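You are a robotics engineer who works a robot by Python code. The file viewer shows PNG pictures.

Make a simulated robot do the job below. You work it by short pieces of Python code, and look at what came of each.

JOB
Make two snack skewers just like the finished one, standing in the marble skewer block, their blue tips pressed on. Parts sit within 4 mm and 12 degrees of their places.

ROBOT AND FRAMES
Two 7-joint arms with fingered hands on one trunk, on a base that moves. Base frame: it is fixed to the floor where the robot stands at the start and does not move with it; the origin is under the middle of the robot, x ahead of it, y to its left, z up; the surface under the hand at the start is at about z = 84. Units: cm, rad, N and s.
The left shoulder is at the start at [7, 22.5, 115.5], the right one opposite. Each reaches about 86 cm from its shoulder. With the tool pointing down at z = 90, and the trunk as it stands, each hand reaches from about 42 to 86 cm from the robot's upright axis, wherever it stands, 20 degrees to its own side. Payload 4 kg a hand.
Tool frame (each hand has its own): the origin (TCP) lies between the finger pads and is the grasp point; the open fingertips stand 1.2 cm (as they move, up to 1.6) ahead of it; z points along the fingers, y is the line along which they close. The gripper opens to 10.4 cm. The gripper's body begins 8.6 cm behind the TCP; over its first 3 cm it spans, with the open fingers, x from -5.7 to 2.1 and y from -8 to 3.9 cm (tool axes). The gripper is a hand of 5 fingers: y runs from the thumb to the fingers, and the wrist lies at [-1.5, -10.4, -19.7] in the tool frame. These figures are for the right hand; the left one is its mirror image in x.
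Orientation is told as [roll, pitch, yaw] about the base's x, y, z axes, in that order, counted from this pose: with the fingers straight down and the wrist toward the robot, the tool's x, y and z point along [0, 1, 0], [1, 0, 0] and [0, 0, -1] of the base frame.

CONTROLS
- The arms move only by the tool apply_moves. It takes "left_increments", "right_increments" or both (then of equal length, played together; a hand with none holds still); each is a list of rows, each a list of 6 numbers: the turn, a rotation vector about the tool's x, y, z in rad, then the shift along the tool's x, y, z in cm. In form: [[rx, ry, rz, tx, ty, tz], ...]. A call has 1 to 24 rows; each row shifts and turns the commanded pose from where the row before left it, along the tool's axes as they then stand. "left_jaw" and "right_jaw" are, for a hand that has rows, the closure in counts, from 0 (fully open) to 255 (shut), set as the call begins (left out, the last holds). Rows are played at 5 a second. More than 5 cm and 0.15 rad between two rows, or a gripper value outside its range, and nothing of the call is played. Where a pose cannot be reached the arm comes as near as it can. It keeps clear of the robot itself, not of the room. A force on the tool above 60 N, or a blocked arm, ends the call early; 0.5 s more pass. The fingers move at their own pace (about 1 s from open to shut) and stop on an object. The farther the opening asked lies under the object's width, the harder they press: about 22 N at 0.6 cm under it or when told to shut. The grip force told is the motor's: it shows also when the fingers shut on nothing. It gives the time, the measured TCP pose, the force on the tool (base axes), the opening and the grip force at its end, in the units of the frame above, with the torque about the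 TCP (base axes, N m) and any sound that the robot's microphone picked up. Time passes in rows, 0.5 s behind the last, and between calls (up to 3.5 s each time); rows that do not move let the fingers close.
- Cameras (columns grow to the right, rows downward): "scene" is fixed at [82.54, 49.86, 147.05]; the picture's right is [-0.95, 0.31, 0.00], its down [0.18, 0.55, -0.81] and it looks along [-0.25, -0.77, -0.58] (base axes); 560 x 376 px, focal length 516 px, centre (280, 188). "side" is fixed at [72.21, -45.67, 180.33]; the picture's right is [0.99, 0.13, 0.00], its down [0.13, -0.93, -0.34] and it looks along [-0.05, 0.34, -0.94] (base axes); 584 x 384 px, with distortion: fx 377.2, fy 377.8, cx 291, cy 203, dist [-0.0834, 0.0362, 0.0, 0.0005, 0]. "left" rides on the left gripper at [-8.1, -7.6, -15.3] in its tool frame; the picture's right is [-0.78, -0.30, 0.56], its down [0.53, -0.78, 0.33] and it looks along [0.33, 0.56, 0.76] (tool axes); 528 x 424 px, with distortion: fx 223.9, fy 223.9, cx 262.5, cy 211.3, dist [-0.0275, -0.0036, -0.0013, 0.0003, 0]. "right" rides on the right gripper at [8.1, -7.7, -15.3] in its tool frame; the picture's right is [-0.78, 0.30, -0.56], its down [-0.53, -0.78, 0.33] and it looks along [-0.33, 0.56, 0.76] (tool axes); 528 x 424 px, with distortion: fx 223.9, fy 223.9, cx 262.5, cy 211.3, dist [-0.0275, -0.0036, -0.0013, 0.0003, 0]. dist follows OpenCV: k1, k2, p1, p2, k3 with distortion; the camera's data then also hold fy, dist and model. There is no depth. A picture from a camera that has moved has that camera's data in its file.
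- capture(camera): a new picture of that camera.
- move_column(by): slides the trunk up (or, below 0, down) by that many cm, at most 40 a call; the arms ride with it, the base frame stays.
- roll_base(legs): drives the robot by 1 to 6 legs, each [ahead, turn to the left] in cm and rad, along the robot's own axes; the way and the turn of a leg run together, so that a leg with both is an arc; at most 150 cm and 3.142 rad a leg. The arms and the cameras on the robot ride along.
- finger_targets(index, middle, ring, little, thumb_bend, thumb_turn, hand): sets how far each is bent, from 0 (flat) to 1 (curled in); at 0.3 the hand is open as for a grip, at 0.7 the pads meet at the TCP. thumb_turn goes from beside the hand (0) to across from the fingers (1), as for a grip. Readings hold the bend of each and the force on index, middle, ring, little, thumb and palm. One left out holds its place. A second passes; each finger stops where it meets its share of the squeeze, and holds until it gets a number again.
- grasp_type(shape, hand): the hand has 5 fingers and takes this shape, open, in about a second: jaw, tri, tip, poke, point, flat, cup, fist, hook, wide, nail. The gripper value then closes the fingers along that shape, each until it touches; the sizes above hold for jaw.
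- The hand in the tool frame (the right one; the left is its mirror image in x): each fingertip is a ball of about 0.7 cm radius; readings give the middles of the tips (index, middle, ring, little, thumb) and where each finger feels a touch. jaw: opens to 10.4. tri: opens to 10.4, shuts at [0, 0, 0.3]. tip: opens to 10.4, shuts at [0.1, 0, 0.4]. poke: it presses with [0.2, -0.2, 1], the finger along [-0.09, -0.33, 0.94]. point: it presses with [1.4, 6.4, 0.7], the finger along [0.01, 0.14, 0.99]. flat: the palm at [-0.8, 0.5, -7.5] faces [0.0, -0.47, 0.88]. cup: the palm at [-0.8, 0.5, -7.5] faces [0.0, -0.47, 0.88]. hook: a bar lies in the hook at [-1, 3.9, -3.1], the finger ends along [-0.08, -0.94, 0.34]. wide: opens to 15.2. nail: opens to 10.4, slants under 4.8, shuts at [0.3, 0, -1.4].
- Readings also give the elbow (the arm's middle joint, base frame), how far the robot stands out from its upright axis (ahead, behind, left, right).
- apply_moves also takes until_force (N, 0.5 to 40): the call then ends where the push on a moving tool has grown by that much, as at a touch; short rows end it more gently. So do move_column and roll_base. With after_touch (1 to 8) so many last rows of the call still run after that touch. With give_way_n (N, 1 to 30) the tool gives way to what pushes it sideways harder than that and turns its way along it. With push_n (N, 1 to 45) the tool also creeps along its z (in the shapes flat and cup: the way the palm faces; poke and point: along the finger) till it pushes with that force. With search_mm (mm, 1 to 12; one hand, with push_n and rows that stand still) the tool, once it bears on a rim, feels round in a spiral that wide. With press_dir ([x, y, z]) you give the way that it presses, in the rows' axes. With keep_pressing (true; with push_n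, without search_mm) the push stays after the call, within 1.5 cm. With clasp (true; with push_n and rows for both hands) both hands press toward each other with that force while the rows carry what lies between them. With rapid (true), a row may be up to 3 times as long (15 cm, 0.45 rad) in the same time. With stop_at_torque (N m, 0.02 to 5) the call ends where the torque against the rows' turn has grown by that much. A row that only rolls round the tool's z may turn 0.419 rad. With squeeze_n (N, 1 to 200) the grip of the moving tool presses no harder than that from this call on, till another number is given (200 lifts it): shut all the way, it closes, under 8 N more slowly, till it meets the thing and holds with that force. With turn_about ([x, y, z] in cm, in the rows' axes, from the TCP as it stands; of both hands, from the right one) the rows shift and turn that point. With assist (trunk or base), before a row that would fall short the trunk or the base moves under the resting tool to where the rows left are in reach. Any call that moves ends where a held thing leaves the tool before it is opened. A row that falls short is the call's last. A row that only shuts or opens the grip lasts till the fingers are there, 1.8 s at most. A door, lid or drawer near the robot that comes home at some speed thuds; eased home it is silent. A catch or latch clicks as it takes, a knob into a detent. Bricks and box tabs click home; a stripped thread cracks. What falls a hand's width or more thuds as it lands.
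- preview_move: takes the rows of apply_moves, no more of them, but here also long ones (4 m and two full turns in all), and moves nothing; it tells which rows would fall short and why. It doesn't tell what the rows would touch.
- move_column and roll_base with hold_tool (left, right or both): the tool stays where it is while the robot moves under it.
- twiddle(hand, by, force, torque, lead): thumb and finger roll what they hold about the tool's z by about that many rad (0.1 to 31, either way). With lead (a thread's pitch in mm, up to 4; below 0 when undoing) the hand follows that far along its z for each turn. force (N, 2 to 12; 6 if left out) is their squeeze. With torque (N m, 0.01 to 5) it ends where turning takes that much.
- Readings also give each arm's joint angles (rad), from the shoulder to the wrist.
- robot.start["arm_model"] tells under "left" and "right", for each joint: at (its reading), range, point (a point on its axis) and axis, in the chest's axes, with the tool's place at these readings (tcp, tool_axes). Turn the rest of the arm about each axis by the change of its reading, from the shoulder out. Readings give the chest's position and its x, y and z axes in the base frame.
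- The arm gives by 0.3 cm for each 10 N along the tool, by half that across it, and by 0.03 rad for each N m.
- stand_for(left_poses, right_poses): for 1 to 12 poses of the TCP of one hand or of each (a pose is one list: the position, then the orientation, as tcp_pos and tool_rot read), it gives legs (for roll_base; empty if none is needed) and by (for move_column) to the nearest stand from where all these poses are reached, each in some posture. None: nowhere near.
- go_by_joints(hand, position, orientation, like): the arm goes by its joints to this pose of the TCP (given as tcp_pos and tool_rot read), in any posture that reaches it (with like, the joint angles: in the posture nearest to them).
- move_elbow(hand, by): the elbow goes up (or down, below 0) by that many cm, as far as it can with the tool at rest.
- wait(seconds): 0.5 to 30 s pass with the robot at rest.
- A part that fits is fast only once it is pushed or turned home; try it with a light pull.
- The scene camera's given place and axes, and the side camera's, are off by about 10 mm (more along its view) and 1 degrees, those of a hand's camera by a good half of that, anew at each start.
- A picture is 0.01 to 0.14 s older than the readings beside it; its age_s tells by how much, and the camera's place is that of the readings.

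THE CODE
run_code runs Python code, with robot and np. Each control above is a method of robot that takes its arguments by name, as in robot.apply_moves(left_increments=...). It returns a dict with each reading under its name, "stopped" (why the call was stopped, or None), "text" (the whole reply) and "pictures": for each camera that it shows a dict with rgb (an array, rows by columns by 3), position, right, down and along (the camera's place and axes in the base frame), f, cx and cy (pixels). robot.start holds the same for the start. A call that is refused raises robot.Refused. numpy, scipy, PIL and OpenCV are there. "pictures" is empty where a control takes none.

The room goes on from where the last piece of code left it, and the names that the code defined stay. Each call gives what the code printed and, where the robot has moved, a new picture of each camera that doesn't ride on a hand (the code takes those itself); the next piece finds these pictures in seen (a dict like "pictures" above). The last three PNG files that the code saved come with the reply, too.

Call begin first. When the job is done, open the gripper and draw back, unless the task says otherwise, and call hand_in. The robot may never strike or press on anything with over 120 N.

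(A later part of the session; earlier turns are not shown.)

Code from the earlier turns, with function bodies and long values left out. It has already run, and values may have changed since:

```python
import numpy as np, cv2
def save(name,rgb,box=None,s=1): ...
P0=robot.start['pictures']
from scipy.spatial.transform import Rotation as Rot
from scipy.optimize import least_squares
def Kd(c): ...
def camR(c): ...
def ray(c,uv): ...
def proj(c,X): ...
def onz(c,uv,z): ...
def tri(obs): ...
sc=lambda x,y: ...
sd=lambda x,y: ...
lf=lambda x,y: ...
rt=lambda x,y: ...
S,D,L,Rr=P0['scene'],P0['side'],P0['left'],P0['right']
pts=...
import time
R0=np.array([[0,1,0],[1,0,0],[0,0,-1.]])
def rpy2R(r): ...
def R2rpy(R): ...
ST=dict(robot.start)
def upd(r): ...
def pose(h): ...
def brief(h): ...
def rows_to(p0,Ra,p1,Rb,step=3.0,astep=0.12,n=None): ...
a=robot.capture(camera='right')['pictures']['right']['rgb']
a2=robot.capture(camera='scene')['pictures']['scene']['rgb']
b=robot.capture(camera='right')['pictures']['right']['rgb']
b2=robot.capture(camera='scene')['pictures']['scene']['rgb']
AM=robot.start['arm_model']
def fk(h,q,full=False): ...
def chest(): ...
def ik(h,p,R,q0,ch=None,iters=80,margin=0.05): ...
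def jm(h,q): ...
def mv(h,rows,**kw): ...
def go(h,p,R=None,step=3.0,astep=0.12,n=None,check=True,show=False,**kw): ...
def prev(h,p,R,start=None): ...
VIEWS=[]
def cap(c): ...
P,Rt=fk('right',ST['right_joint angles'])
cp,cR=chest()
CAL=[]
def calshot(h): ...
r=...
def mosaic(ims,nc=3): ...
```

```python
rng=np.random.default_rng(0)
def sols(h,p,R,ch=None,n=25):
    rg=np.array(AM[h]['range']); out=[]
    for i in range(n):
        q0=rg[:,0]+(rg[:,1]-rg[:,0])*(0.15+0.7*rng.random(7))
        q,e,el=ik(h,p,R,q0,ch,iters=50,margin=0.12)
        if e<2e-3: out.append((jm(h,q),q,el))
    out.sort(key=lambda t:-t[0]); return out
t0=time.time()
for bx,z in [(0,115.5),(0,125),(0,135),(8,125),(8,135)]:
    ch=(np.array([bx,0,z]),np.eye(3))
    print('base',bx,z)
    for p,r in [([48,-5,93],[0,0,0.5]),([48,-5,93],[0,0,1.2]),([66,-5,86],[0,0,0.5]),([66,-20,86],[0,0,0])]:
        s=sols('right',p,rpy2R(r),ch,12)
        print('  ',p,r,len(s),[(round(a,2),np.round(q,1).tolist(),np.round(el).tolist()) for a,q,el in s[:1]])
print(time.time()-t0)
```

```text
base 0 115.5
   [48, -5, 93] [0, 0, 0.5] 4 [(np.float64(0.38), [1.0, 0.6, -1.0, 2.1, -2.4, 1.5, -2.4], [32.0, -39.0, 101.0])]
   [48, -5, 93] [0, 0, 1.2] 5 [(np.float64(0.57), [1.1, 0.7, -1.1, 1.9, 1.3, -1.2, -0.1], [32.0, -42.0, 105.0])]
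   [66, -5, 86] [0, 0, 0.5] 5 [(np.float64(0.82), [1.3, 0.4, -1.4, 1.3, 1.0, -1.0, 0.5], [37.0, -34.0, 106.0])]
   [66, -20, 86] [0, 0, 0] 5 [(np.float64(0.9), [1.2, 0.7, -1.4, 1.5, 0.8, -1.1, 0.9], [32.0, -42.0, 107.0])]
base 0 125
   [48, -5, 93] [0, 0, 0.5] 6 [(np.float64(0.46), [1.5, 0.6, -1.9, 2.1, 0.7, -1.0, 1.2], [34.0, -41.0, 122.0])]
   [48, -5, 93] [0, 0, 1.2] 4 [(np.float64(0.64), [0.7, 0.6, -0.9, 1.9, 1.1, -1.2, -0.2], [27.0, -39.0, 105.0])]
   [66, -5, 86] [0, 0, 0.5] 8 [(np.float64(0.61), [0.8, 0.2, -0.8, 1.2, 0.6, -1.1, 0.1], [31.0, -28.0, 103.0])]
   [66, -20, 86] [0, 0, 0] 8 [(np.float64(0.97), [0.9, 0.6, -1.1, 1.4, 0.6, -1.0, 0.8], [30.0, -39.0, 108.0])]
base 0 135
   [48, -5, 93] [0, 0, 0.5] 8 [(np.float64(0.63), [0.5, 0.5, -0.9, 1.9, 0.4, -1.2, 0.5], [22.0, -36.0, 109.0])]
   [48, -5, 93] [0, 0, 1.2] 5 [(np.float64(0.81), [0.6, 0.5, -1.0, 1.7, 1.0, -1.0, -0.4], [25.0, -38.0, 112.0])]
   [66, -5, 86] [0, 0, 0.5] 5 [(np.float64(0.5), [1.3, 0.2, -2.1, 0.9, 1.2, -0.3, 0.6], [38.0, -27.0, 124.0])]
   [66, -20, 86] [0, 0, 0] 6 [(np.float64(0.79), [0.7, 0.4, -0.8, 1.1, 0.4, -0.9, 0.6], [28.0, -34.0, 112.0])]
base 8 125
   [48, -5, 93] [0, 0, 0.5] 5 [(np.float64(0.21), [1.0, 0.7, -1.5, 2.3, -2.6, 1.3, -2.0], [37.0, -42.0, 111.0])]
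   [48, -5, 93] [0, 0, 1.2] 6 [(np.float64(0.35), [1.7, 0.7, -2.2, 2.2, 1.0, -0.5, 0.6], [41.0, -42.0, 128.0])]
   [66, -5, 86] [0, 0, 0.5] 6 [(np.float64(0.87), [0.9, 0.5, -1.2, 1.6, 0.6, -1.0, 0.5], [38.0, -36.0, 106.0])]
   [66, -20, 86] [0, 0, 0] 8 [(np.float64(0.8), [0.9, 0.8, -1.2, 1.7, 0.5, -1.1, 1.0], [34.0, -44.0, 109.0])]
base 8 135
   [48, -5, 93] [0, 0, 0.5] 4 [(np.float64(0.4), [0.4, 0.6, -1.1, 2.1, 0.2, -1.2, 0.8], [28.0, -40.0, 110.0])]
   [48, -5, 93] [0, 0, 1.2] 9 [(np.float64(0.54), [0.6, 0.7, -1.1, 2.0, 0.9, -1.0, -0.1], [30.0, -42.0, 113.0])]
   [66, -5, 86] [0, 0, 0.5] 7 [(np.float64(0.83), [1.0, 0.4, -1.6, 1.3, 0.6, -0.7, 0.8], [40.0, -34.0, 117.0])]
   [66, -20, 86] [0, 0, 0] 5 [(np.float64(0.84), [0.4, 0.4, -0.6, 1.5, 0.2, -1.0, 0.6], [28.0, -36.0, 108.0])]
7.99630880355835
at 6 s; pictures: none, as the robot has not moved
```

```python
r=upd(robot.move_column(by=14)); print(brief('right'),ST['chest position'])
for i in range(3):
    r=upd(robot.move_elbow(hand='right',by=-14)); print(ST['right_elbow'],ST['right_joint angles'],r['stopped'],brief('right'))
    if ST['right_elbow'][2]<122: break
```

```text
t=8.7 right p=[ 61.99 -18.05 107.93] rot=[0.001 0.    0.4  ] F=[0.6, -0.3, -0.1] T=[-0.03, -0.02, -0.02] open=1.79 ff=0.0 fs=[0.1, 0.0, 0.0, 0.0, 0.0, 0.1] stop=None [0.03, 0.01, 129.6]
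[31.4, -42.15, 139.69] [-1.129, 2.443, 0.876, 1.672, 1.468, -0.592, 0.675] None t=9.7 right p=[ 61.93 -18.06 108.02] rot=[-0.001 -0.002  0.4  ] F=[-0.1, -0.3, -0.7] T=[-0.01, -0.01, -0.02] open=1.79 ff=0.1 fs=[0.0, 0.0, 0.1, 0.0, 0.0, 0.1] stop=None
[31.3, -42.55, 139.86] [-1.129, 2.445, 0.874, 1.672, 1.468, -0.592, 0.675] None t=10.1 right p=[ 61.94 -18.1  108.  ] rot=[ 0.001 -0.002  0.4  ] F=[0.5, 0.1, -1.0] T=[0.01, -0.04, -0.04] open=1.79 ff=0.0 fs=[0.0, 0.1, 0.0, 0.1, 0.1, 0.1] stop=None
[31.3, -42.55, 139.86] [-1.129, 2.445, 0.874, 1.672, 1.468, -0.592, 0.675] None t=10.6 right p=[ 61.95 -18.1  108.01] rot=[ 0.001 -0.002  0.4  ] F=[0.3, -0.2, 0.2] T=[0.0, -0.03, 0.01] open=1.79 ff=0.1 fs=[0.0, 0.0, 0.1, 0.1, 0.1, 0.0] stop=None
at 11 s; pictures: scene, side
```

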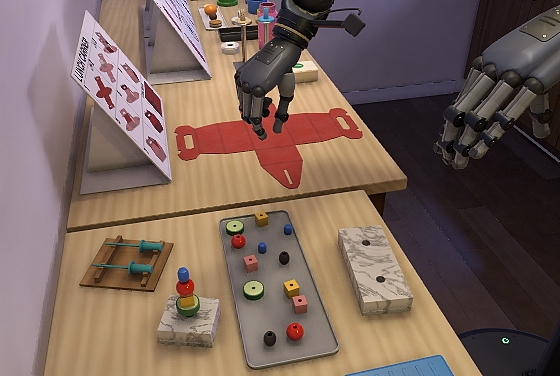

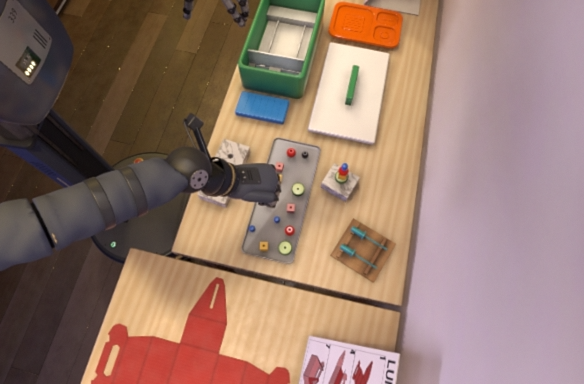

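```python
go('right',[58,-20,116],rpy2R([0,0,0.4]))
q,e,el=ik('right',[58,-20,116],rpy2R([0,0,0.4]),[1.3,0.8,-1.3,1.8,0.9,-1.2,0.5]); print(q,e,el)
try:
    r=upd(robot.go_by_joints(hand='right',position=[58,-20,116],orientation=[0,0,0.4],like=[float(x) for x in q]))
    print(brief('right'),ST['right_joint angles'],ST['right_elbow'],ST['chest position'])
except robot.Refused as ex: print('refused',ex)
```

```text
[ 1.411  0.898 -1.16   1.813  1.242 -1.297  0.486] 8.39471008303224e-06 [ 28.773 -47.226 126.585]
t=16.9 right p=[ 57.91 -20.09 116.04] rot=[ 0.001 -0.001  0.4  ] F=[-0.1, 1.0, -0.2] T=[-0.01, 0.01, -0.03] open=1.79 ff=0.0 fs=[0.0, 0.1, 0.0, 0.1, 0.1, 0.0] stop=None [1.379, 0.895, -1.129, 1.819, 1.223, -1.306, 0.48] [28.81, -47.23, 126.28] [0.05, -0.11, 129.68]
at 17 s; pictures: scene, side
```

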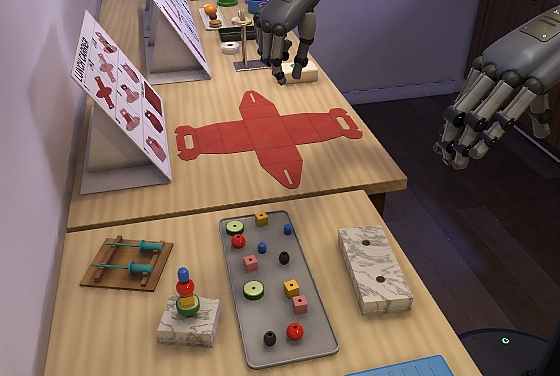

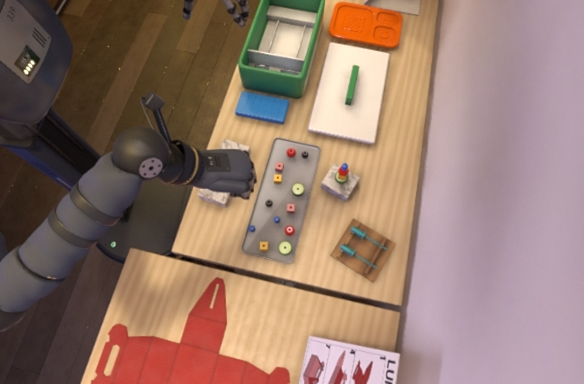

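```python
def tgo(h,p,R,**kw):
    t=prev(h,p,R)['text']
    if 'every row is in reach' not in t: print('skip',p,R2rpy(R),t[:300]); return False
    go(h,p,R,**kw); return True
n0=len(CAL)
for p,r in [([58,-20,104],[0,0,0.4]),([60,-12,96],[0,0,0]),([63,-10,93],[0,0,0.8]),([58,-10,97],[0,0,1.3]),([50,-10,95],[0,0,0.8]),([50,-12,96],[0.2,-0.2,0.3]),([60,-16,94],[-0.3,-0.3,0.3]),([66,-14,96],[0,0,-0.5]),([66,-20,93],[0.3,0.1,0.3])]:
    if tgo('right',p,rpy2R(r)): calshot('right')
save('a.png',mosaic([c['rgb'] for c in CAL[n0:]]))
```

```text
3 [ 58.03 -19.81 103.93] [0.001, 0.001, 0.4] cam in tool [  7.993  -7.586 -15.454] [-0.674  0.672  2.506] q [1.185, 0.915, -1.241, 1.82, 1.042, -1.073, 0.527]
4 [ 59.99 -12.16  95.86] [0.003, 0.0, 0.001] cam in tool [  8.054  -7.652 -15.566] [-0.673  0.672  2.509] q [1.061, 0.592, -1.3, 1.688, 0.583, -1.271, 1.119]
5 [63.06 -9.92 93.27] [-0.003, 0.001, 0.799] cam in tool [  8.042  -7.663 -15.307] [-0.674  0.671  2.508] q [1.147, 0.562, -1.395, 1.342, 1.257, -0.794, -0.038]
6 [ 57.96 -10.02  96.95] [0.002, -0.001, 1.304] cam in tool [  7.833  -7.736 -15.402] [-0.675  0.669  2.51 ] q [1.157, 0.623, -1.309, 1.408, 1.63, -0.995, -0.679]
7 [49.98 -9.94 94.84] [-0.007, -0.005, 0.79] cam in tool [  8.01   -7.671 -15.385] [-0.672  0.671  2.506] q [1.035, 0.812, -1.389, 1.927, 0.911, -0.887, 0.4]
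8 [ 50.04 -12.03  96.07] [0.204, -0.196, 0.305] cam in tool [  8.194  -7.742 -15.356] [-0.676  0.672  2.506] q [0.771, 0.93, -1.201, 2.093, 0.457, -0.843, 1.059]
9 [ 59.94 -16.06  93.97] [-0.307, -0.296, 0.301] cam in tool [  7.935  -7.68  -15.26 ] [-0.674  0.671  2.507] q [0.846, 0.707, -1.283, 1.826, 0.056, -1.105, 0.97]
10 [ 66.04 -13.99  96.01] [0.007, 0.001, -0.496] cam in tool [  8.261  -7.725 -15.375] [-0.673  0.668  2.506] q [0.963, 0.332, -1.018, 1.354, 0.319, -1.532, 1.274]
11 [ 65.92 -19.85  93.08] [0.299, 0.109, 0.299] cam in tool [  7.94   -7.662 -15.476] [-0.675  0.671  2.506] q [0.913, 0.564, -0.864, 1.136, 1.183, -1.035, 0.12]
at 31 s; pictures: scene, side, a.png
```

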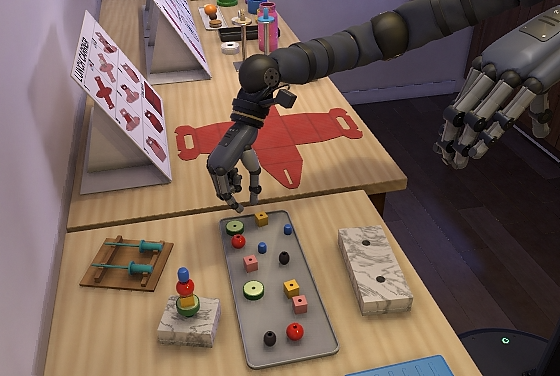

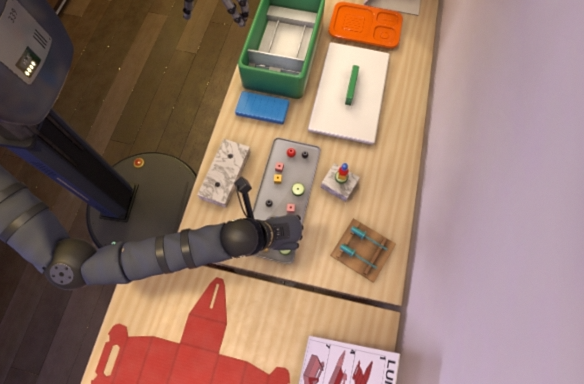

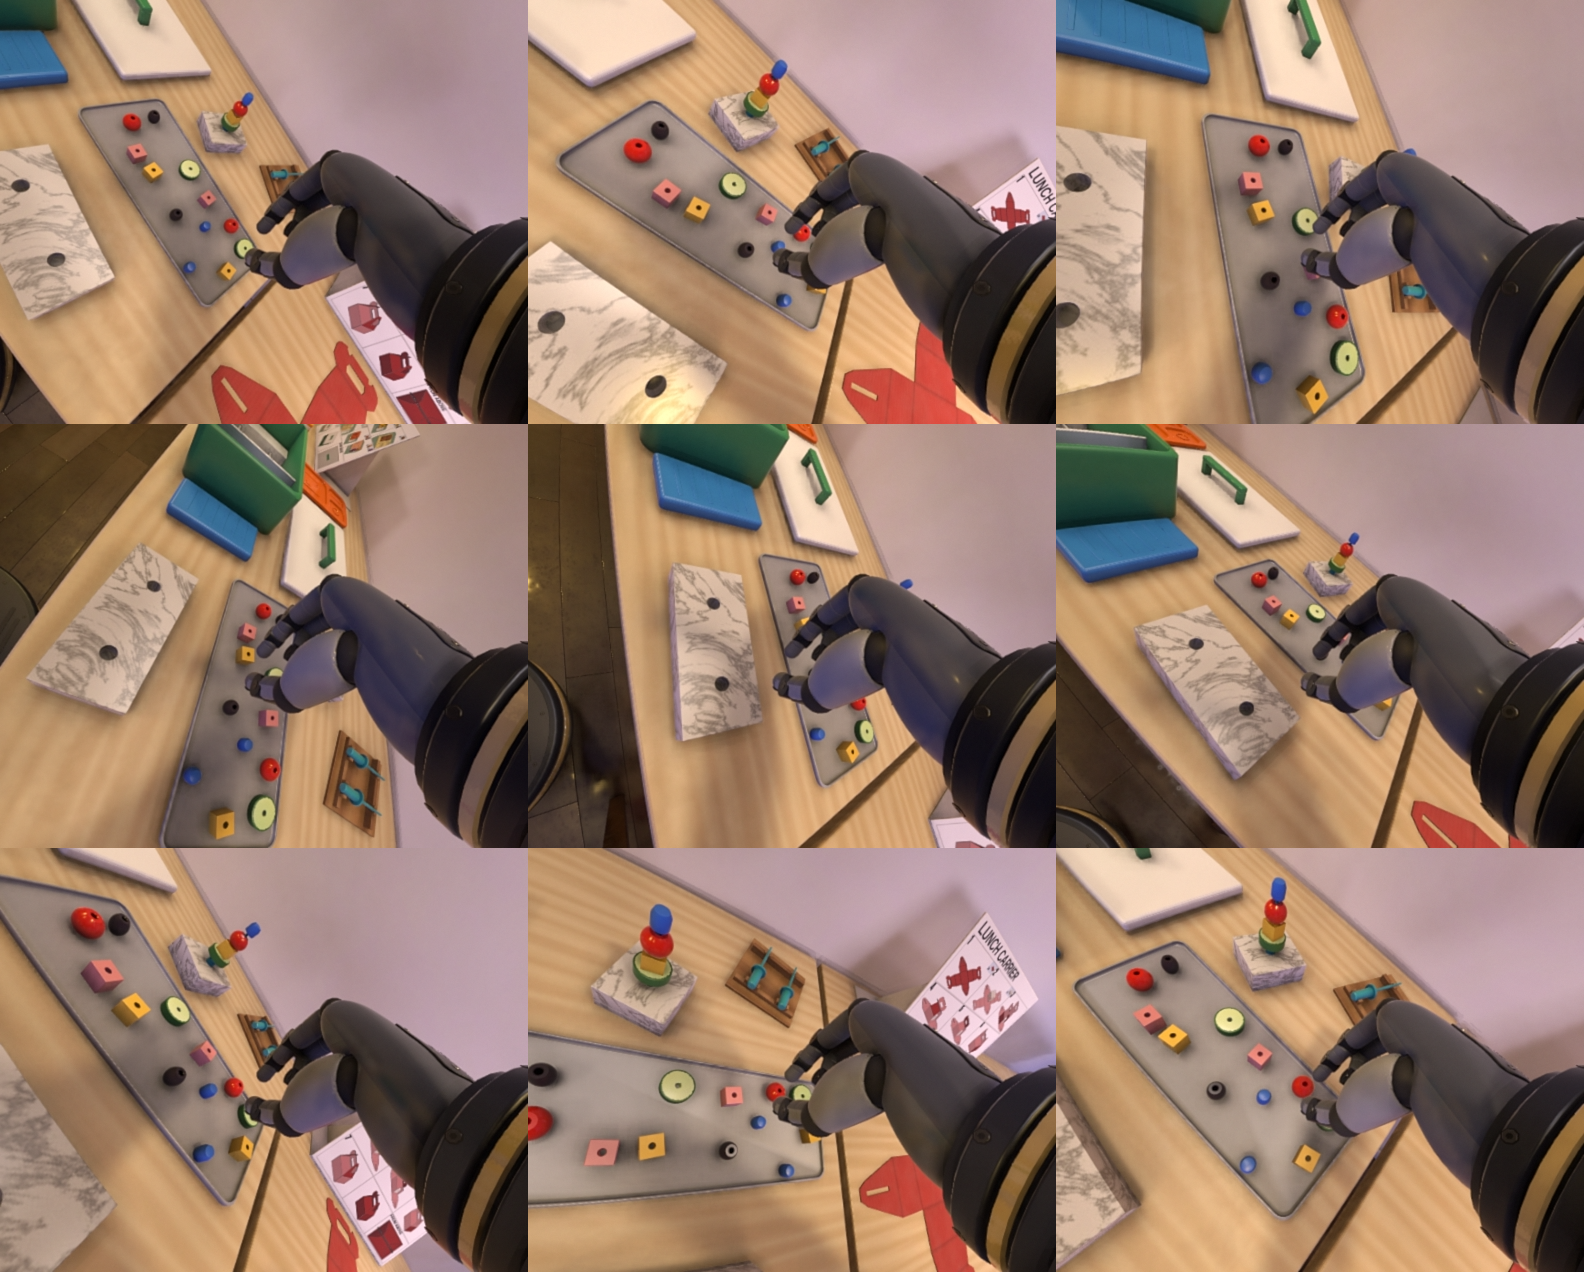

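```python
FE={k:tri(pts[k])[0] for k in ['holeL','holeR','cuc1','cuc2','ch1','ch2']}
FE['ham1']=tri([(S,sc(960,442)),(D,sd(497,229)),(L,lf(555,231)),(Rr,rt(856,199))])[0]
FE['ham2']=tri([(S,sc(762,279)),(D,sd(554,437)),(L,lf(623,141)),(Rr,rt(991,237))])[0]
RAD={k:(0.75 if k.startswith('hole') else 0.27) for k in FE}
def gray(c): 
    return c['rgb'].astype(np.float32).max(axis=2)
def blob(c,X,rad,search):
    q=(X-c['position'])@camR(c)
    if q[2]<3 or np.hypot(q[0],q[1])/q[2]>1.6: return None
    uv=proj(c,X)[0]; H,W=c['rgb'].shape[:2]
    rp=max(1.2,rad*c['f']/q[2])
    if not(rp*1.6+2<uv[0]<W-rp*1.6-2 and rp*1.6+2<uv[1]<H-rp*1.6-2): return None
    g=gray(c); dog=cv2.GaussianBlur(g,(0,0),rp*1.2)-cv2.GaussianBlur(g,(0,0),rp*0.6)
    x0=int(max(0,uv[0]-search));y0=int(max(0,uv[1]-search)); sub=dog[y0:int(uv[1]+search+1),x0:int(uv[0]+search+1)]
    iy,ix=np.unravel_index(sub.argmax(),sub.shape); u=np.array([x0+ix,y0+iy],float)
    # refine by half-level region
    s=8; w=int(rp*2+3)
    pa=cv2.getRectSubPix(g,(2*w+1,2*w+1),(float(u[0]),float(u[1])))
    pa=cv2.resize(pa,None,fx=s,fy=s,interpolation=cv2.INTER_CUBIC)
    yy,xx=np.mgrid[:pa.shape[0],:pa.shape[1]]; cc=(pa.shape[0]-1)/2; rr=np.hypot(xx-cc,yy-cc)/s
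    lo=np.percentile(pa[rr<rp*0.5+.3],30); hi=np.median(pa[(rr>rp*1.3)&(rr<rp*1.9+1)])
    if hi<110 or hi-lo<35: return None
    m=(pa<(lo+hi)/2).astype(np.uint8)
    if rad>0.5: m=cv2.morphologyEx(m,cv2.MORPH_OPEN,cv2.getStructuringElement(cv2.MORPH_ELLIPSE,(int(rp*s*0.7)|1,)*2))
    n,lab=cv2.connectedComponents(m); l=lab[int(cc),int(cc)]
    if l==0: return None
    mm=lab==l
    if rr[mm].max()>rp*1.7+1: return None
    return u+(np.array([xx[mm].mean(),yy[mm].mean()])-cc)/s
CORR={'left':np.zeros(6),'right':np.zeros(6),'scene':np.zeros(6),'side':np.zeros(6)}
def cor(c,x=None):
    x=CORR[c['cam']] if x is None else x
    R=camR(c); d=dict(c); d['position']=np.array(c['position'])+R@x[3:6]; R=R@Rot.from_rotvec(x[:3]).as_matrix()
    d['right'],d['down'],d['along']=R.T
    return d
def detect(views,search):
    O=[]
    for i,c in enumerate(views):
        cc=cor(c)
        for k,X in FE.items():
            u=blob(cc,X,RAD[k],search)
            if u is not None: O.append((i,k,u))
    return O
def ba(views,O,cams,fixpts=False):
    ks=list(FE)
    def un(x):
        C=dict(CORR); 
        for j,n in enumerate(cams): C[n]=x[6*j:6*j+6]
        F=FE if fixpts else {k:x[6*len(cams)+3*j:6*len(cams)+3*j+3] for j,k in enumerate(ks)}
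        return C,F
    def f(x):
        C,F=un(x); cs=[cor(c,C[c['cam']]) for c in views]
        r=[proj(cs[i],F[k])[0]-u for i,k,u in O]
        pr=[C[n]/np.array([.01]*3+[.6]*3)*0.3 for n in cams]
        return np.r_[np.concatenate(r),np.concatenate(pr)]
    x0=np.concatenate([CORR[n] for n in cams]+([] if fixpts else [FE[k] for k in ks]))
    s=least_squares(f,x0,loss='soft_l1',f_scale=0.5)
    C,F=un(s.x); CORR.update({k:v.copy() for k,v in C.items()}); FE.update({k:v.copy() for k,v in F.items()})
    return s.fun[:2*len(O)].reshape(-1,2)
for search in [7,4,3]:
    O=detect(CAL,search); res=ba(CAL,O,['right']); print(len(O),np.median(np.linalg.norm(res,axis=1)),CORR['right'])
for k in FE: print(k,FE[k])
for i in range(len(CAL)): print(i,[(k,np.round(r,1).tolist()) for (j,k,u),r in zip(O,res) if j==i])
```

```text
70 0.5574461485844646 [-0.012  0.019 -0.007 -0.178  0.656 -0.215]
70 0.5557961955390744 [-0.01   0.019 -0.007 -0.185  0.717 -0.195]
70 0.5564498764690151 [-0.01   0.019 -0.007 -0.185  0.717 -0.195]
holeL [48.747 -0.584 87.247]
holeR [47.042 -9.51  87.245]
cuc1 [68.693 -6.886 85.56 ]
cuc2 [ 67.672 -23.549  85.666]
ch1 [62.777 -4.801 86.422]
ch2 [ 62.287 -24.139  86.371]
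ham1 [62.622 -1.185 86.408]
ham2 [ 67.556 -12.782  86.442]
0 [('cuc1', [0.4, -0.2]), ('cuc2', [0.6, -0.1]), ('ch1', [0.2, -0.2]), ('ch2', [1.1, 0.2]), ('ham1', [0.1, -0.2]), ('ham2', [0.7, -0.2])]
1 [('holeR', [0.1, 0.0]), ('cuc1', [-0.3, -0.0]), ('cuc2', [-0.1, -0.1]), ('ch1', [-0.4, 0.2]), ('ch2', [-0.0, -0.0]), ('ham1', [-0.5, 0.2]), ('ham2', [-0.1, 0.1])]
2 [('cuc1', [-0.0, -0.9]), ('ch1', [-0.1, -1.0]), ('ch2', [-0.1, -0.7]), ('ham1', [-0.2, -1.2]), ('ham2', [0.1, -0.9])]
3 [('holeL', [-1.3, 1.2]), ('holeR', [-0.5, 1.7]), ('cuc1', [-0.4, 0.7]), ('cuc2', [-0.1, 0.7]), ('ch1', [-0.5, 0.9]), ('ch2', [-0.0, 1.1]), ('ham1', [-0.6, 0.8]), ('ham2', [-0.1, 0.8])]
4 [('holeL', [-2.0, -0.1]), ('holeR', [-1.5, -0.4]), ('cuc1', [-1.1, 0.1]), ('ch1', [-1.4, 0.2]), ('ham1', [-1.5, 0.2]), ('ham2', [-0.9, 0.1])]
5 [('holeL', [1.1, 1.3]), ('cuc1', [0.5, 0.8]), ('cuc2', [0.3, -0.1]), ('ch1', [0.7, 1.0]), ('ch2', [0.6, -0.1]), ('ham1', [0.6, 1.0])]
6 [('holeL', [-0.1, -0.6]), ('holeR', [-0.1, -0.0]), ('cuc2', [-0.6, -1.2]), ('ch1', [-0.2, -0.3]), ('ch2', [-0.6, -0.7]), ('ham1', [-0.2, -0.3]), ('ham2', [-0.3, -0.2])]
7 [('holeL', [0.9, 0.7]), ('holeR', [0.7, 1.3]), ('cuc2', [0.4, 0.4]), ('ch2', [0.4, 0.9]), ('ham1', [0.8, 0.7])]
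8 [('holeL', [0.0, -0.6]), ('holeR', [0.1, -0.5]), ('cuc1', [-0.0, -0.2]), ('ch1', [0.3, -0.2]), ('ham1', [0.2, -0.3])]
9 [('cuc1', [0.1, -0.3]), ('ch1', [0.1, -0.3]), ('ch2', [-0.1, -0.2]), ('ham1', [-0.1, -0.4]), ('ham2', [0.4, -0.3])]
10 [('cuc1', [0.1, 0.0]), ('cuc2', [0.0, -0.1]), ('ch1', [0.2, -0.2]), ('ham1', [0.4, -0.3]), ('ham2', [0.1, -0.1])]
11 [('cuc1', [0.2, 0.3]), ('ch1', [0.3, 0.2]), ('ch2', [-0.1, 0.2]), ('ham1', [0.4, 0.1]), ('ham2', [0.1, 0.5])]
at 31 s; pictures: none, as the robot has not moved
```

```python
def cor2(c,x,dx):
    d=cor(c,x); R=Rot.from_rotvec(dx[:3]).as_matrix()@camR(d); d['position']=d['position']+dx[3:]; d['right'],d['down'],d['along']=R.T; return d
def ba2(views,O,cams,sp=0.08,sr=0.002,spx=0.15):
    ks=list(FE); nv=len(views); a=6*len(cams); b=a+3*len(ks)
    byv=[[ (k,u) for j,k,u in O if j==i] for i in range(nv)]
    def un(x):
        C=dict(CORR)
        for j,n in enumerate(cams): C[n]=x[6*j:6*j+6]
        return C,{k:x[a+3*j:a+3*j+3] for j,k in enumerate(ks)},x[b:].reshape(nv,6)
    def f(x):
        C,F,DX=un(x); r=[]
        for i,c in enumerate(views):
            if byv[i]: r.append(((proj(cor2(c,C[c['cam']],DX[i]),[F[k] for k,u in byv[i]])-np.array([u for k,u in byv[i]]))/spx).ravel())
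        r+= [C[n]/np.array([.01]*3+[.6]*3) for n in cams]
        r.append((DX/np.array([sr]*3+[sp]*3)).ravel())
        return np.concatenate(r)
    x0=np.concatenate([CORR[n] for n in cams]+[FE[k] for k in ks]+[np.zeros(6*nv)])
    s=least_squares(f,x0,loss='soft_l1',f_scale=2.0,x_scale='jac')
    C,F,DX=un(s.x); CORR.update({k:v.copy() for k,v in C.items()}); FE.update({k:v.copy() for k,v in F.items()})
    cov=np.linalg.inv(s.jac.T@s.jac)
    return s.fun[:2*len(O)].reshape(-1,2)*spx,DX,np.sqrt(np.diag(cov))[:b]
res,DX,sg=ba2(CAL,O,['right']); print(np.median(np.linalg.norm(res,axis=1)),CORR['right'],sg[:12])
for k in FE: print(k,FE[k])
mt=np.mean([c['tr'][1].T@(c['position']-c['tr'][0]) for c in CAL],axis=0); print(mt)
for c,dx in zip(CAL,DX): print(dx[:3]*1000,dx[3:],' tcp-derived minus given',c['tr'][0]+c['tr'][1]@mt-c['position'])
```

```text
0.05615959204746677 [-0.003  0.02  -0.006 -0.278  1.012 -0.082] [0.003 0.002 0.003 0.109 0.099 0.144 0.089 0.088 0.165 0.075 0.075 0.164]
holeL [48.743 -0.746 87.191]
holeR [47.046 -9.587 87.232]
cuc1 [68.591 -6.945 85.595]
cuc2 [ 67.612 -23.554  85.63 ]
ch1 [62.708 -4.881 86.415]
ch2 [ 62.194 -24.064  86.429]
ham1 [62.545 -1.293 86.414]
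ham2 [ 67.468 -12.797  86.423]
[  8.024  -7.685 -15.382]
[-0.152  0.275 -0.215] [-0.044 -0.042  0.1  ]  tcp-derived minus given [-0.001 -0.041  0.057]
[-0.148  0.168  0.457] [-0.     0.037 -0.031]  tcp-derived minus given [-0.051 -0.071 -0.083]
[ 1.491 -0.755  0.113] [0.026 0.095 0.059]  tcp-derived minus given [0.032 0.186 0.167]
[-1.48   1.643  0.658] [-0.102 -0.044 -0.01 ]  tcp-derived minus given [-0.103 -0.01  -0.072]
[0.461 0.839 0.325] [-0.011  0.072 -0.065]  tcp-derived minus given [-0.033 -0.03  -0.184]
[-0.39   0.046  1.614] [ 0.039 -0.086  0.004]  tcp-derived minus given [-0.003 -0.028  0.076]
[0.547 0.173 0.761] [-0.062  0.02  -0.023]  tcp-derived minus given [-0.171  0.099 -0.019]
[-0.941 -1.428 -0.555] [ 0.049 -0.108 -0.004]  tcp-derived minus given [-0.019 -0.    -0.003]
[-0.157  0.144 -0.436] [ 0.107 -0.001 -0.02 ]  tcp-derived minus given [ 0.106 -0.147  0.003]
[ 0.831 -0.724 -0.197] [-0.015  0.055  0.074]  tcp-derived minus given [-0.066  0.107  0.084]
[-0.811 -0.123 -0.86 ] [ 0.019 -0.029 -0.022]  tcp-derived minus given [-0.078 -0.228  0.006]
[ 0.665  0.098 -1.499] [-0.007  0.024 -0.044]  tcp-derived minus given [-0.061  0.094 -0.062]
at 31 s; pictures: none, as the robot has not moved
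```

```python
tgo('right',[60,-25,104],rpy2R([0,0,0.4])); tgo('right',[55,-38,108],rpy2R([0,0,0.3]))
n0=len(CAL)
for p,r in [([58,10,110],[0,0,-0.4]),([60,2,98],[0,0,-0.3]),([62,-4,95],[0,0,-0.9]),([54,-2,96],[0,0,-1.2]),([52,2,96],[-0.3,-0.3,-0.4]),([62,0,96],[0.4,-0.3,-0.3]),([64,-4,96],[-0.4,0.2,-0.4]),([62,2,98],[0,-0.6,-0.5]),([62,4,100],[0,0,0.3])]:
    if tgo('left',p,rpy2R(r)): calshot('left')
save('a.png',mosaic([c['rgb'] for c in CAL[n0:]]))
```

```text
12 [ 57.91  10.1  109.93] [0.002, -0.002, -0.4] cam in tool [ -8.14   -7.687 -15.292] [-0.672 -0.672 -2.509] q [1.169, 0.621, -1.044, 1.822, 0.92, -1.393, 0.635]
13 [59.86  1.89 97.9 ] [-0.001, 0.003, -0.299] cam in tool [ -8.25   -7.376 -15.35 ] [-0.673 -0.671 -2.508] q [1.038, 0.37, -1.199, 1.581, 0.616, -1.264, 0.82]
14 [62.23 -4.21 95.09] [0.002, -0.002, -0.903] cam in tool [ -8.158  -7.689 -15.332] [-0.679 -0.672 -2.506] q [1.087, 0.232, -1.229, 1.22, 1.054, -0.951, -0.003]
15 [53.97 -1.85 95.9 ] [0.005, 0.003, -1.195] cam in tool [ -8.105  -7.563 -15.338] [-0.673 -0.671 -2.506] q [1.047, 0.415, -1.25, 1.545, 1.201, -1.007, -0.19]
16 [52.02  2.16 96.17] [-0.311, -0.301, -0.399] cam in tool [ -8.389  -7.632 -15.223] [-0.673 -0.669 -2.506] q [0.569, 0.611, -0.955, 1.943, 0.459, -0.81, 0.782]
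17 [62.25 -0.12 96.04] [0.407, -0.299, -0.305] cam in tool [ -8.368  -7.768 -15.342] [-0.674 -0.669 -2.508] q [0.806, 0.159, -1.162, 1.527, -0.161, -1.36, 0.787]
18 [63.75 -4.09 96.05] [-0.399, 0.202, -0.401] cam in tool [ -8.161  -7.492 -15.155] [-0.674 -0.673 -2.506] q [0.944, 0.042, -0.723, 1.0, 0.845, -1.234, 0.323]
19 [61.87  2.01 97.97] [-0.006, -0.601, -0.493] cam in tool [ -8.031  -7.715 -15.244] [-0.674 -0.669 -2.506] q [0.468, 0.361, -0.726, 1.717, 0.159, -0.63, 0.443]
20 [62.13  3.94 99.9 ] [0.0, 0.001, 0.3] cam in tool [ -8.022  -7.751 -15.252] [-0.677 -0.672 -2.506] q [0.785, 0.04, -0.721, 1.482, 0.0, -1.695, 0.946]
at 51 s; pictures: scene, side, a.png
```

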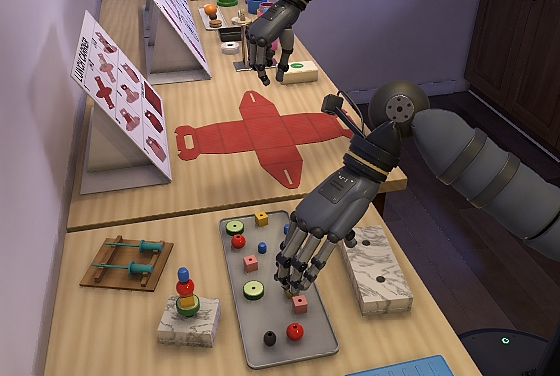

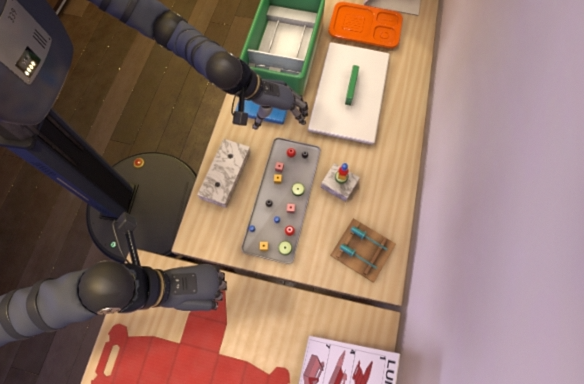

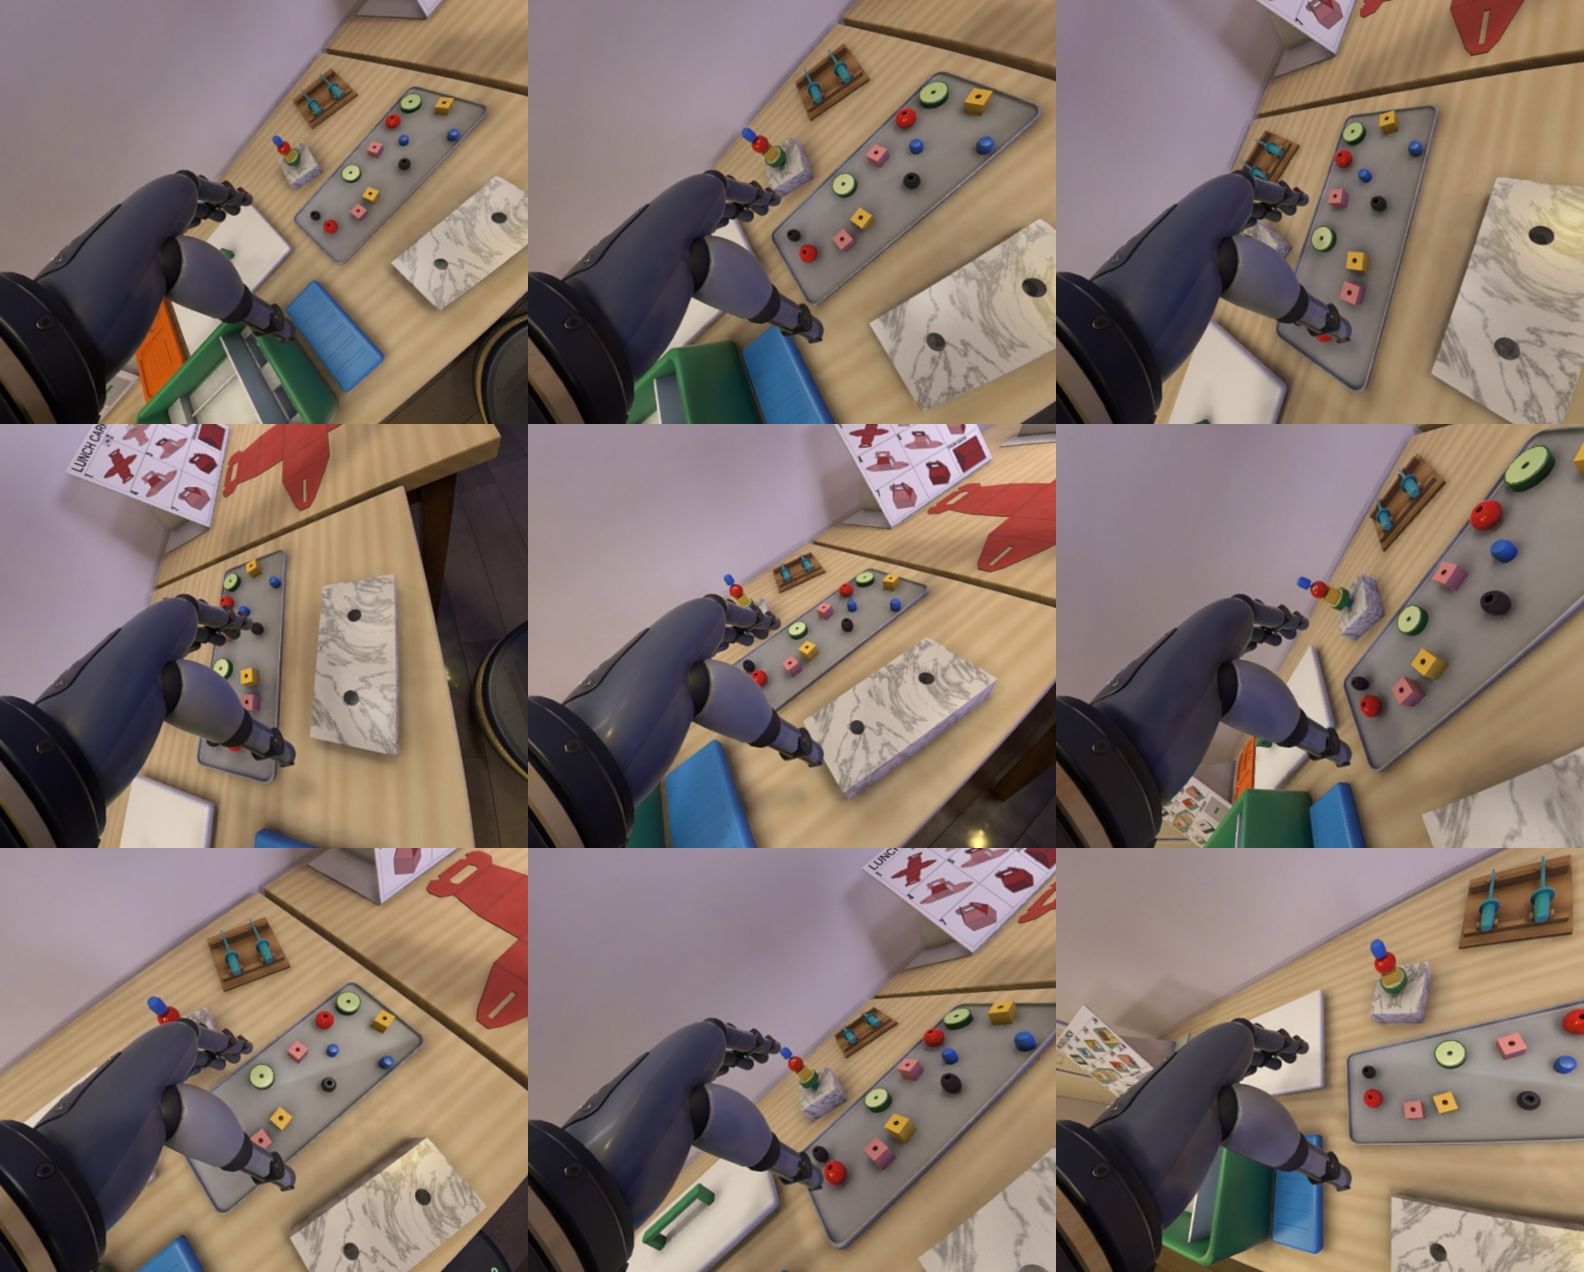

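```python
for search in [7,4]:
    O=detect(CAL,search); res=ba(CAL,O,['right','left']); print(len(O),np.median(np.linalg.norm(res,axis=1)))
O=detect(CAL,3)
res,DX,sg=ba2(CAL,O,['right','left'],sp=0.07); print(np.median(np.linalg.norm(res,axis=1)),np.sort(np.linalg.norm(res,axis=1))[-6:]); print(CORR,sg[:18])
for k in FE: print(k,FE[k])
for c,dx in zip(CAL,DX): c['dx']=dx
print(DX.std(0))
FX=[]
for n in ['scene','side']:
    c=dict(P0[n]); c['cam']=n; FX.append(c)
for search in [6,3]:
    Of=detect(FX,search); res=ba(FX,Of,['scene','side'],fixpts=True); print(len(Of),np.round(res,2).tolist())
print(CORR)
MT={h:np.mean([c['t'+h[0]][1].T@(c['position']-c['t'+h[0]][0]) for c in CAL if c['cam']==h],axis=0) for h in ['left','right']}; print(MT)
```

```text
131 0.7483195143926216
133 0.7814420008073106
0.06336249400759893 [0.154 0.155 0.158 0.16  0.161 0.189]
{'left': array([-0.008,  0.014,  0.007,  0.216, -0.217,  0.042]), 'right': array([-0.002,  0.02 , -0.006, -0.324,  1.119, -0.04 ]), 'scene': array([0., 0., 0., 0., 0., 0.]), 'side': array([0., 0., 0., 0., 0., 0.])} [0.002 0.002 0.002 0.068 0.063 0.08  0.002 0.002 0.002 0.069 0.068 0.08  0.052 0.051 0.085 0.05  0.049 0.085]
holeL [48.679 -0.781 87.079]
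holeR [46.998 -9.629 87.102]
cuc1 [68.549 -6.968 85.5  ]
cuc2 [ 67.595 -23.581  85.519]
ch1 [62.668 -4.905 86.308]
ch2 [ 62.179 -24.101  86.309]
ham1 [62.501 -1.313 86.305]
ham2 [ 67.44  -12.822  86.316]
[0.001 0.001 0.001 0.048 0.061 0.05 ]
15 [[0.05, 0.04], [0.07, 0.04], [0.05, 0.03], [-0.03, -0.12], [-0.03, 0.03], [-0.18, -0.0], [0.04, 0.01], [0.02, -0.05], [-0.07, 0.08], [-0.05, -0.08], [0.06, -0.04], [0.03, -0.03], [-0.04, 0.07], [0.1, 0.02], [-0.04, -0.01]]
16 [[0.05, 0.04], [0.07, 0.05], [0.05, 0.03], [-0.03, -0.12], [-0.03, 0.03], [-0.18, -0.0], [0.04, 0.01], [0.02, -0.05], [-0.04, 0.08], [-0.03, -0.09], [0.08, -0.02], [0.03, -0.02], [-0.02, 0.09], [0.1, 0.02], [-0.07, -0.06], [-0.04, -0.0]]
{'left': array([-0.008,  0.014,  0.007,  0.216, -0.217,  0.042]), 'right': array([-0.002,  0.02 , -0.006, -0.324,  1.119, -0.04 ]), 'scene': array([ 0.005, -0.003,  0.005,  0.367,  0.041, -1.868]), 'side': array([ 0.001, -0.002, -0.015,  0.062, -0.026, -0.057])}
{'left': array([ -8.18 ,  -7.63 , -15.281]), 'right': array([  8.024,  -7.685, -15.382])}
at 51 s; pictures: none, as the robot has not moved
```

```python
Sc,Dc=cor(FX[0]),cor(FX[1])
for n,c,uv,z in [('own corner',Dc,(172,252),84),('nb corner',Dc,(130,250),84),('own front',Dc,(237,68),84),('wall1',Dc,(401,304),84),('wall2',Dc,(436,30),84),('nb corner s',Sc,(407,179),84),('own corner s',Sc,(365,191),84),
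   ('base c',Dc,(143,208),12),('base l',Dc,(87,208),12),('base t',Dc,(143,153),12),('green corner',Dc,(241,68),96),('green corner2',Dc,(303,70),96),('blue',Dc,(236,112),86)]:
    print(n,onz(c,uv,z))
print('sign top corner',tri([(Sc,(86,10)),(cor(CAL[0]),(371,122))]), tri([(Sc,(70,78)),(cor(CAL[0]),(371,122))]))
print('sign low corner',onz(Sc,(170,180),84),onz(Sc,(80,193),84))
save('a.png',CAL[15]['rgb'],(280,0,528,424),3)
save('b.png',seen['side']['rgb'],(0,0,300,384),3)
print(ST['stands out'],ST['robot x, y, heading'])
```

```text
own corner [ 38.545 -29.023  84.   ]
nb corner [ 27.28  -30.264  84.   ]
own front [43.662 31.52  84.   ]
wall1 [ 98.611 -33.375  84.   ]
wall2 [106.486  57.781  84.   ]
nb corner s [ 27.412 -28.873  84.   ]
own corner s [ 38.108 -27.708  84.   ]
base c [-5.974  2.001 12.   ]
base l [-33.406  -2.173  12.   ]
base t [-14.396  30.487  12.   ]
green corner [48.326 22.07  96.   ]
green corner2 [65.428 23.916 96.   ]
blue [47.233 14.093 86.   ]
sign top corner (array([ 85.49 , -42.981, 117.31 ]), [[11.6, 28.5], [30.0, -15.1]]) (array([ 91.819, -45.328, 110.054]), [[-0.4, -1.0], [-0.9, 0.3]])
sign low corner [ 76.84 -45.09  84.  ] [ 95.703 -46.291  84.   ]
[69.3, 27.0, 30.8, 60.6] [-0.17, -0.06, 0.002]
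at 51 s; pictures: a.png, b.png
```

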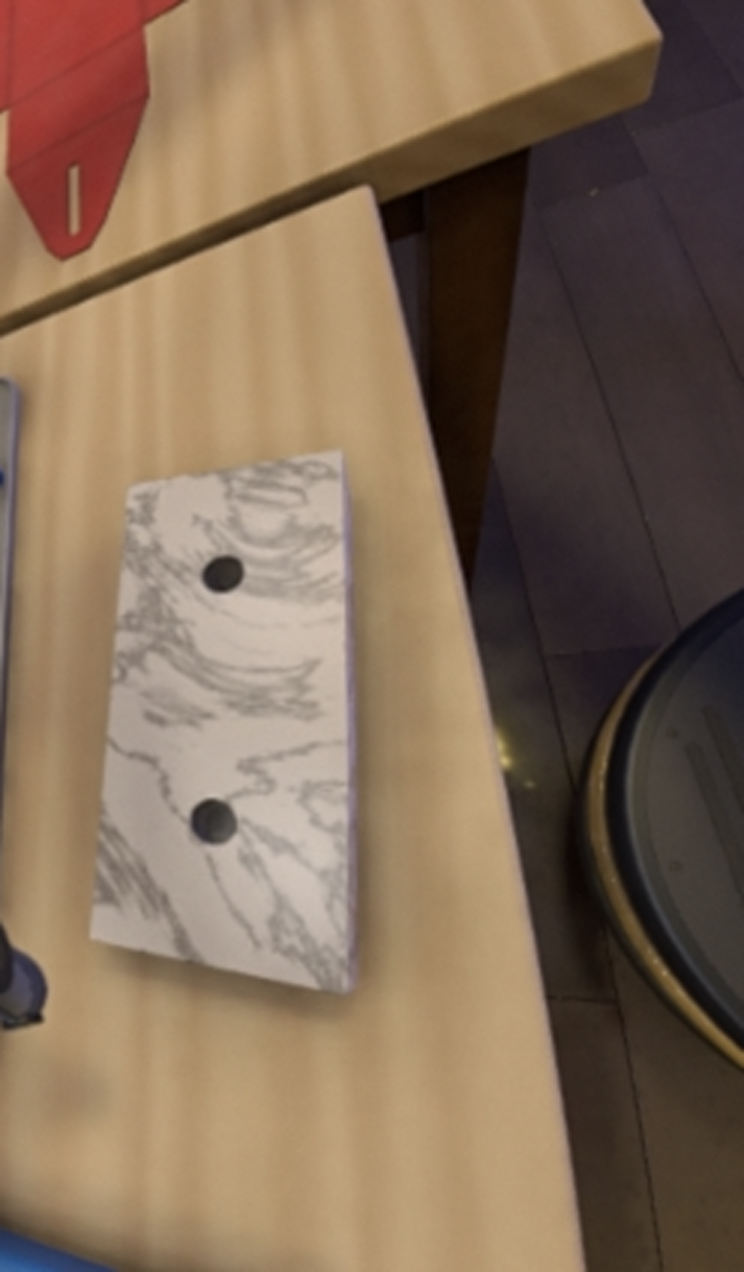

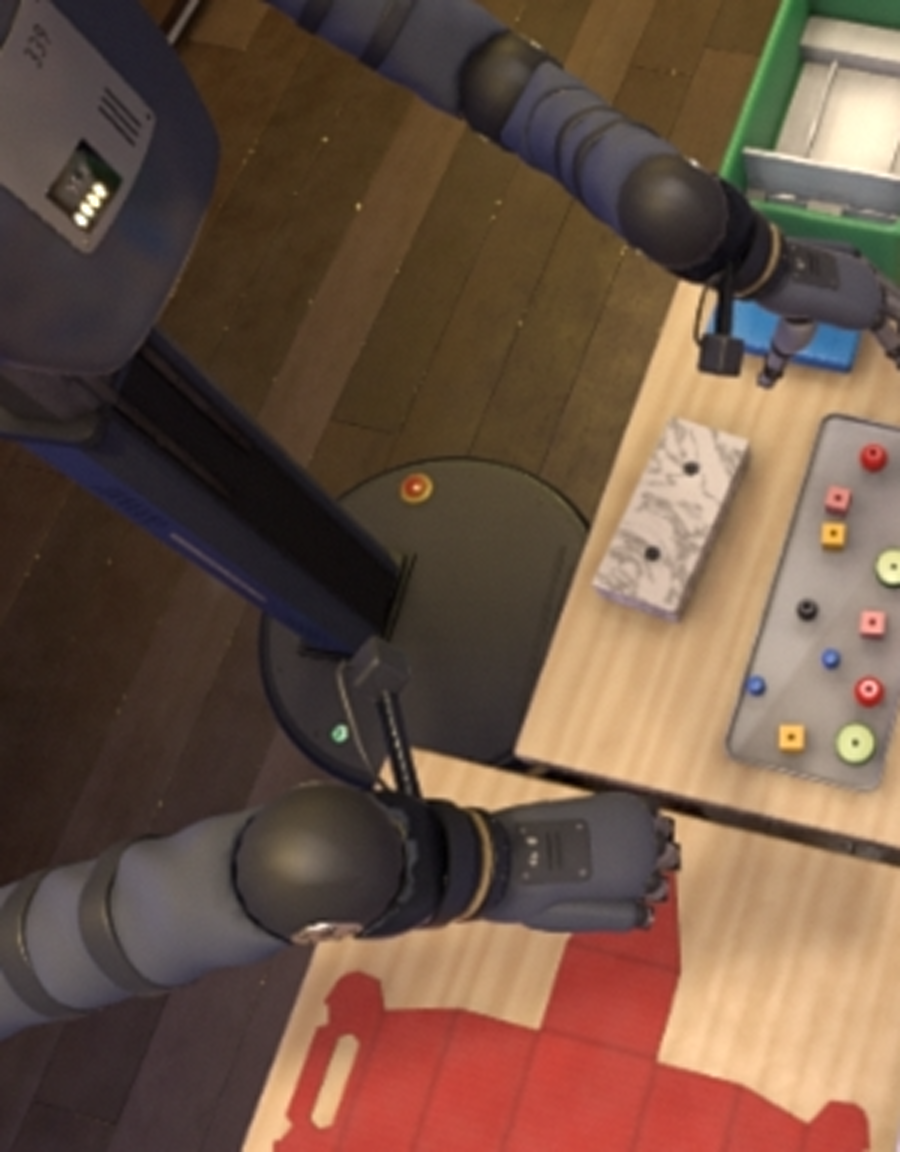

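```python
tgo('left',[58,4,106],rpy2R([0,0,-0.5]))
tgo('left',[38,2,96],rpy2R([0,0,-0.7]))
c1=cap('left')
tgo('left',[38,2,96],rpy2R([0,-0.5,-0.2]))
c2=cap('left')
def bright(im,g=0.55): return (255*(im/255.)**g).astype(np.uint8)
save('a.png',np.hstack([bright(c1['rgb']),bright(c2['rgb'])]),None,1.5); print(brief('left'),ST['left_joint angles'])
```

```text
t=56.1 left p=[38.1   2.02 96.19] rot=[-0.003 -0.498 -0.196] F=[0.1, -0.1, 0.3] T=[0.01, -0.01, 0.01] open=10.36 ff=0.0 fs=[0.0, 0.0, 0.1, 0.0, 0.0, 0.1] stop=None [0.056, 0.438, -1.093, 2.323, -0.684, -1.276, 0.986]
at 56 s; pictures: scene, side, a.png
```

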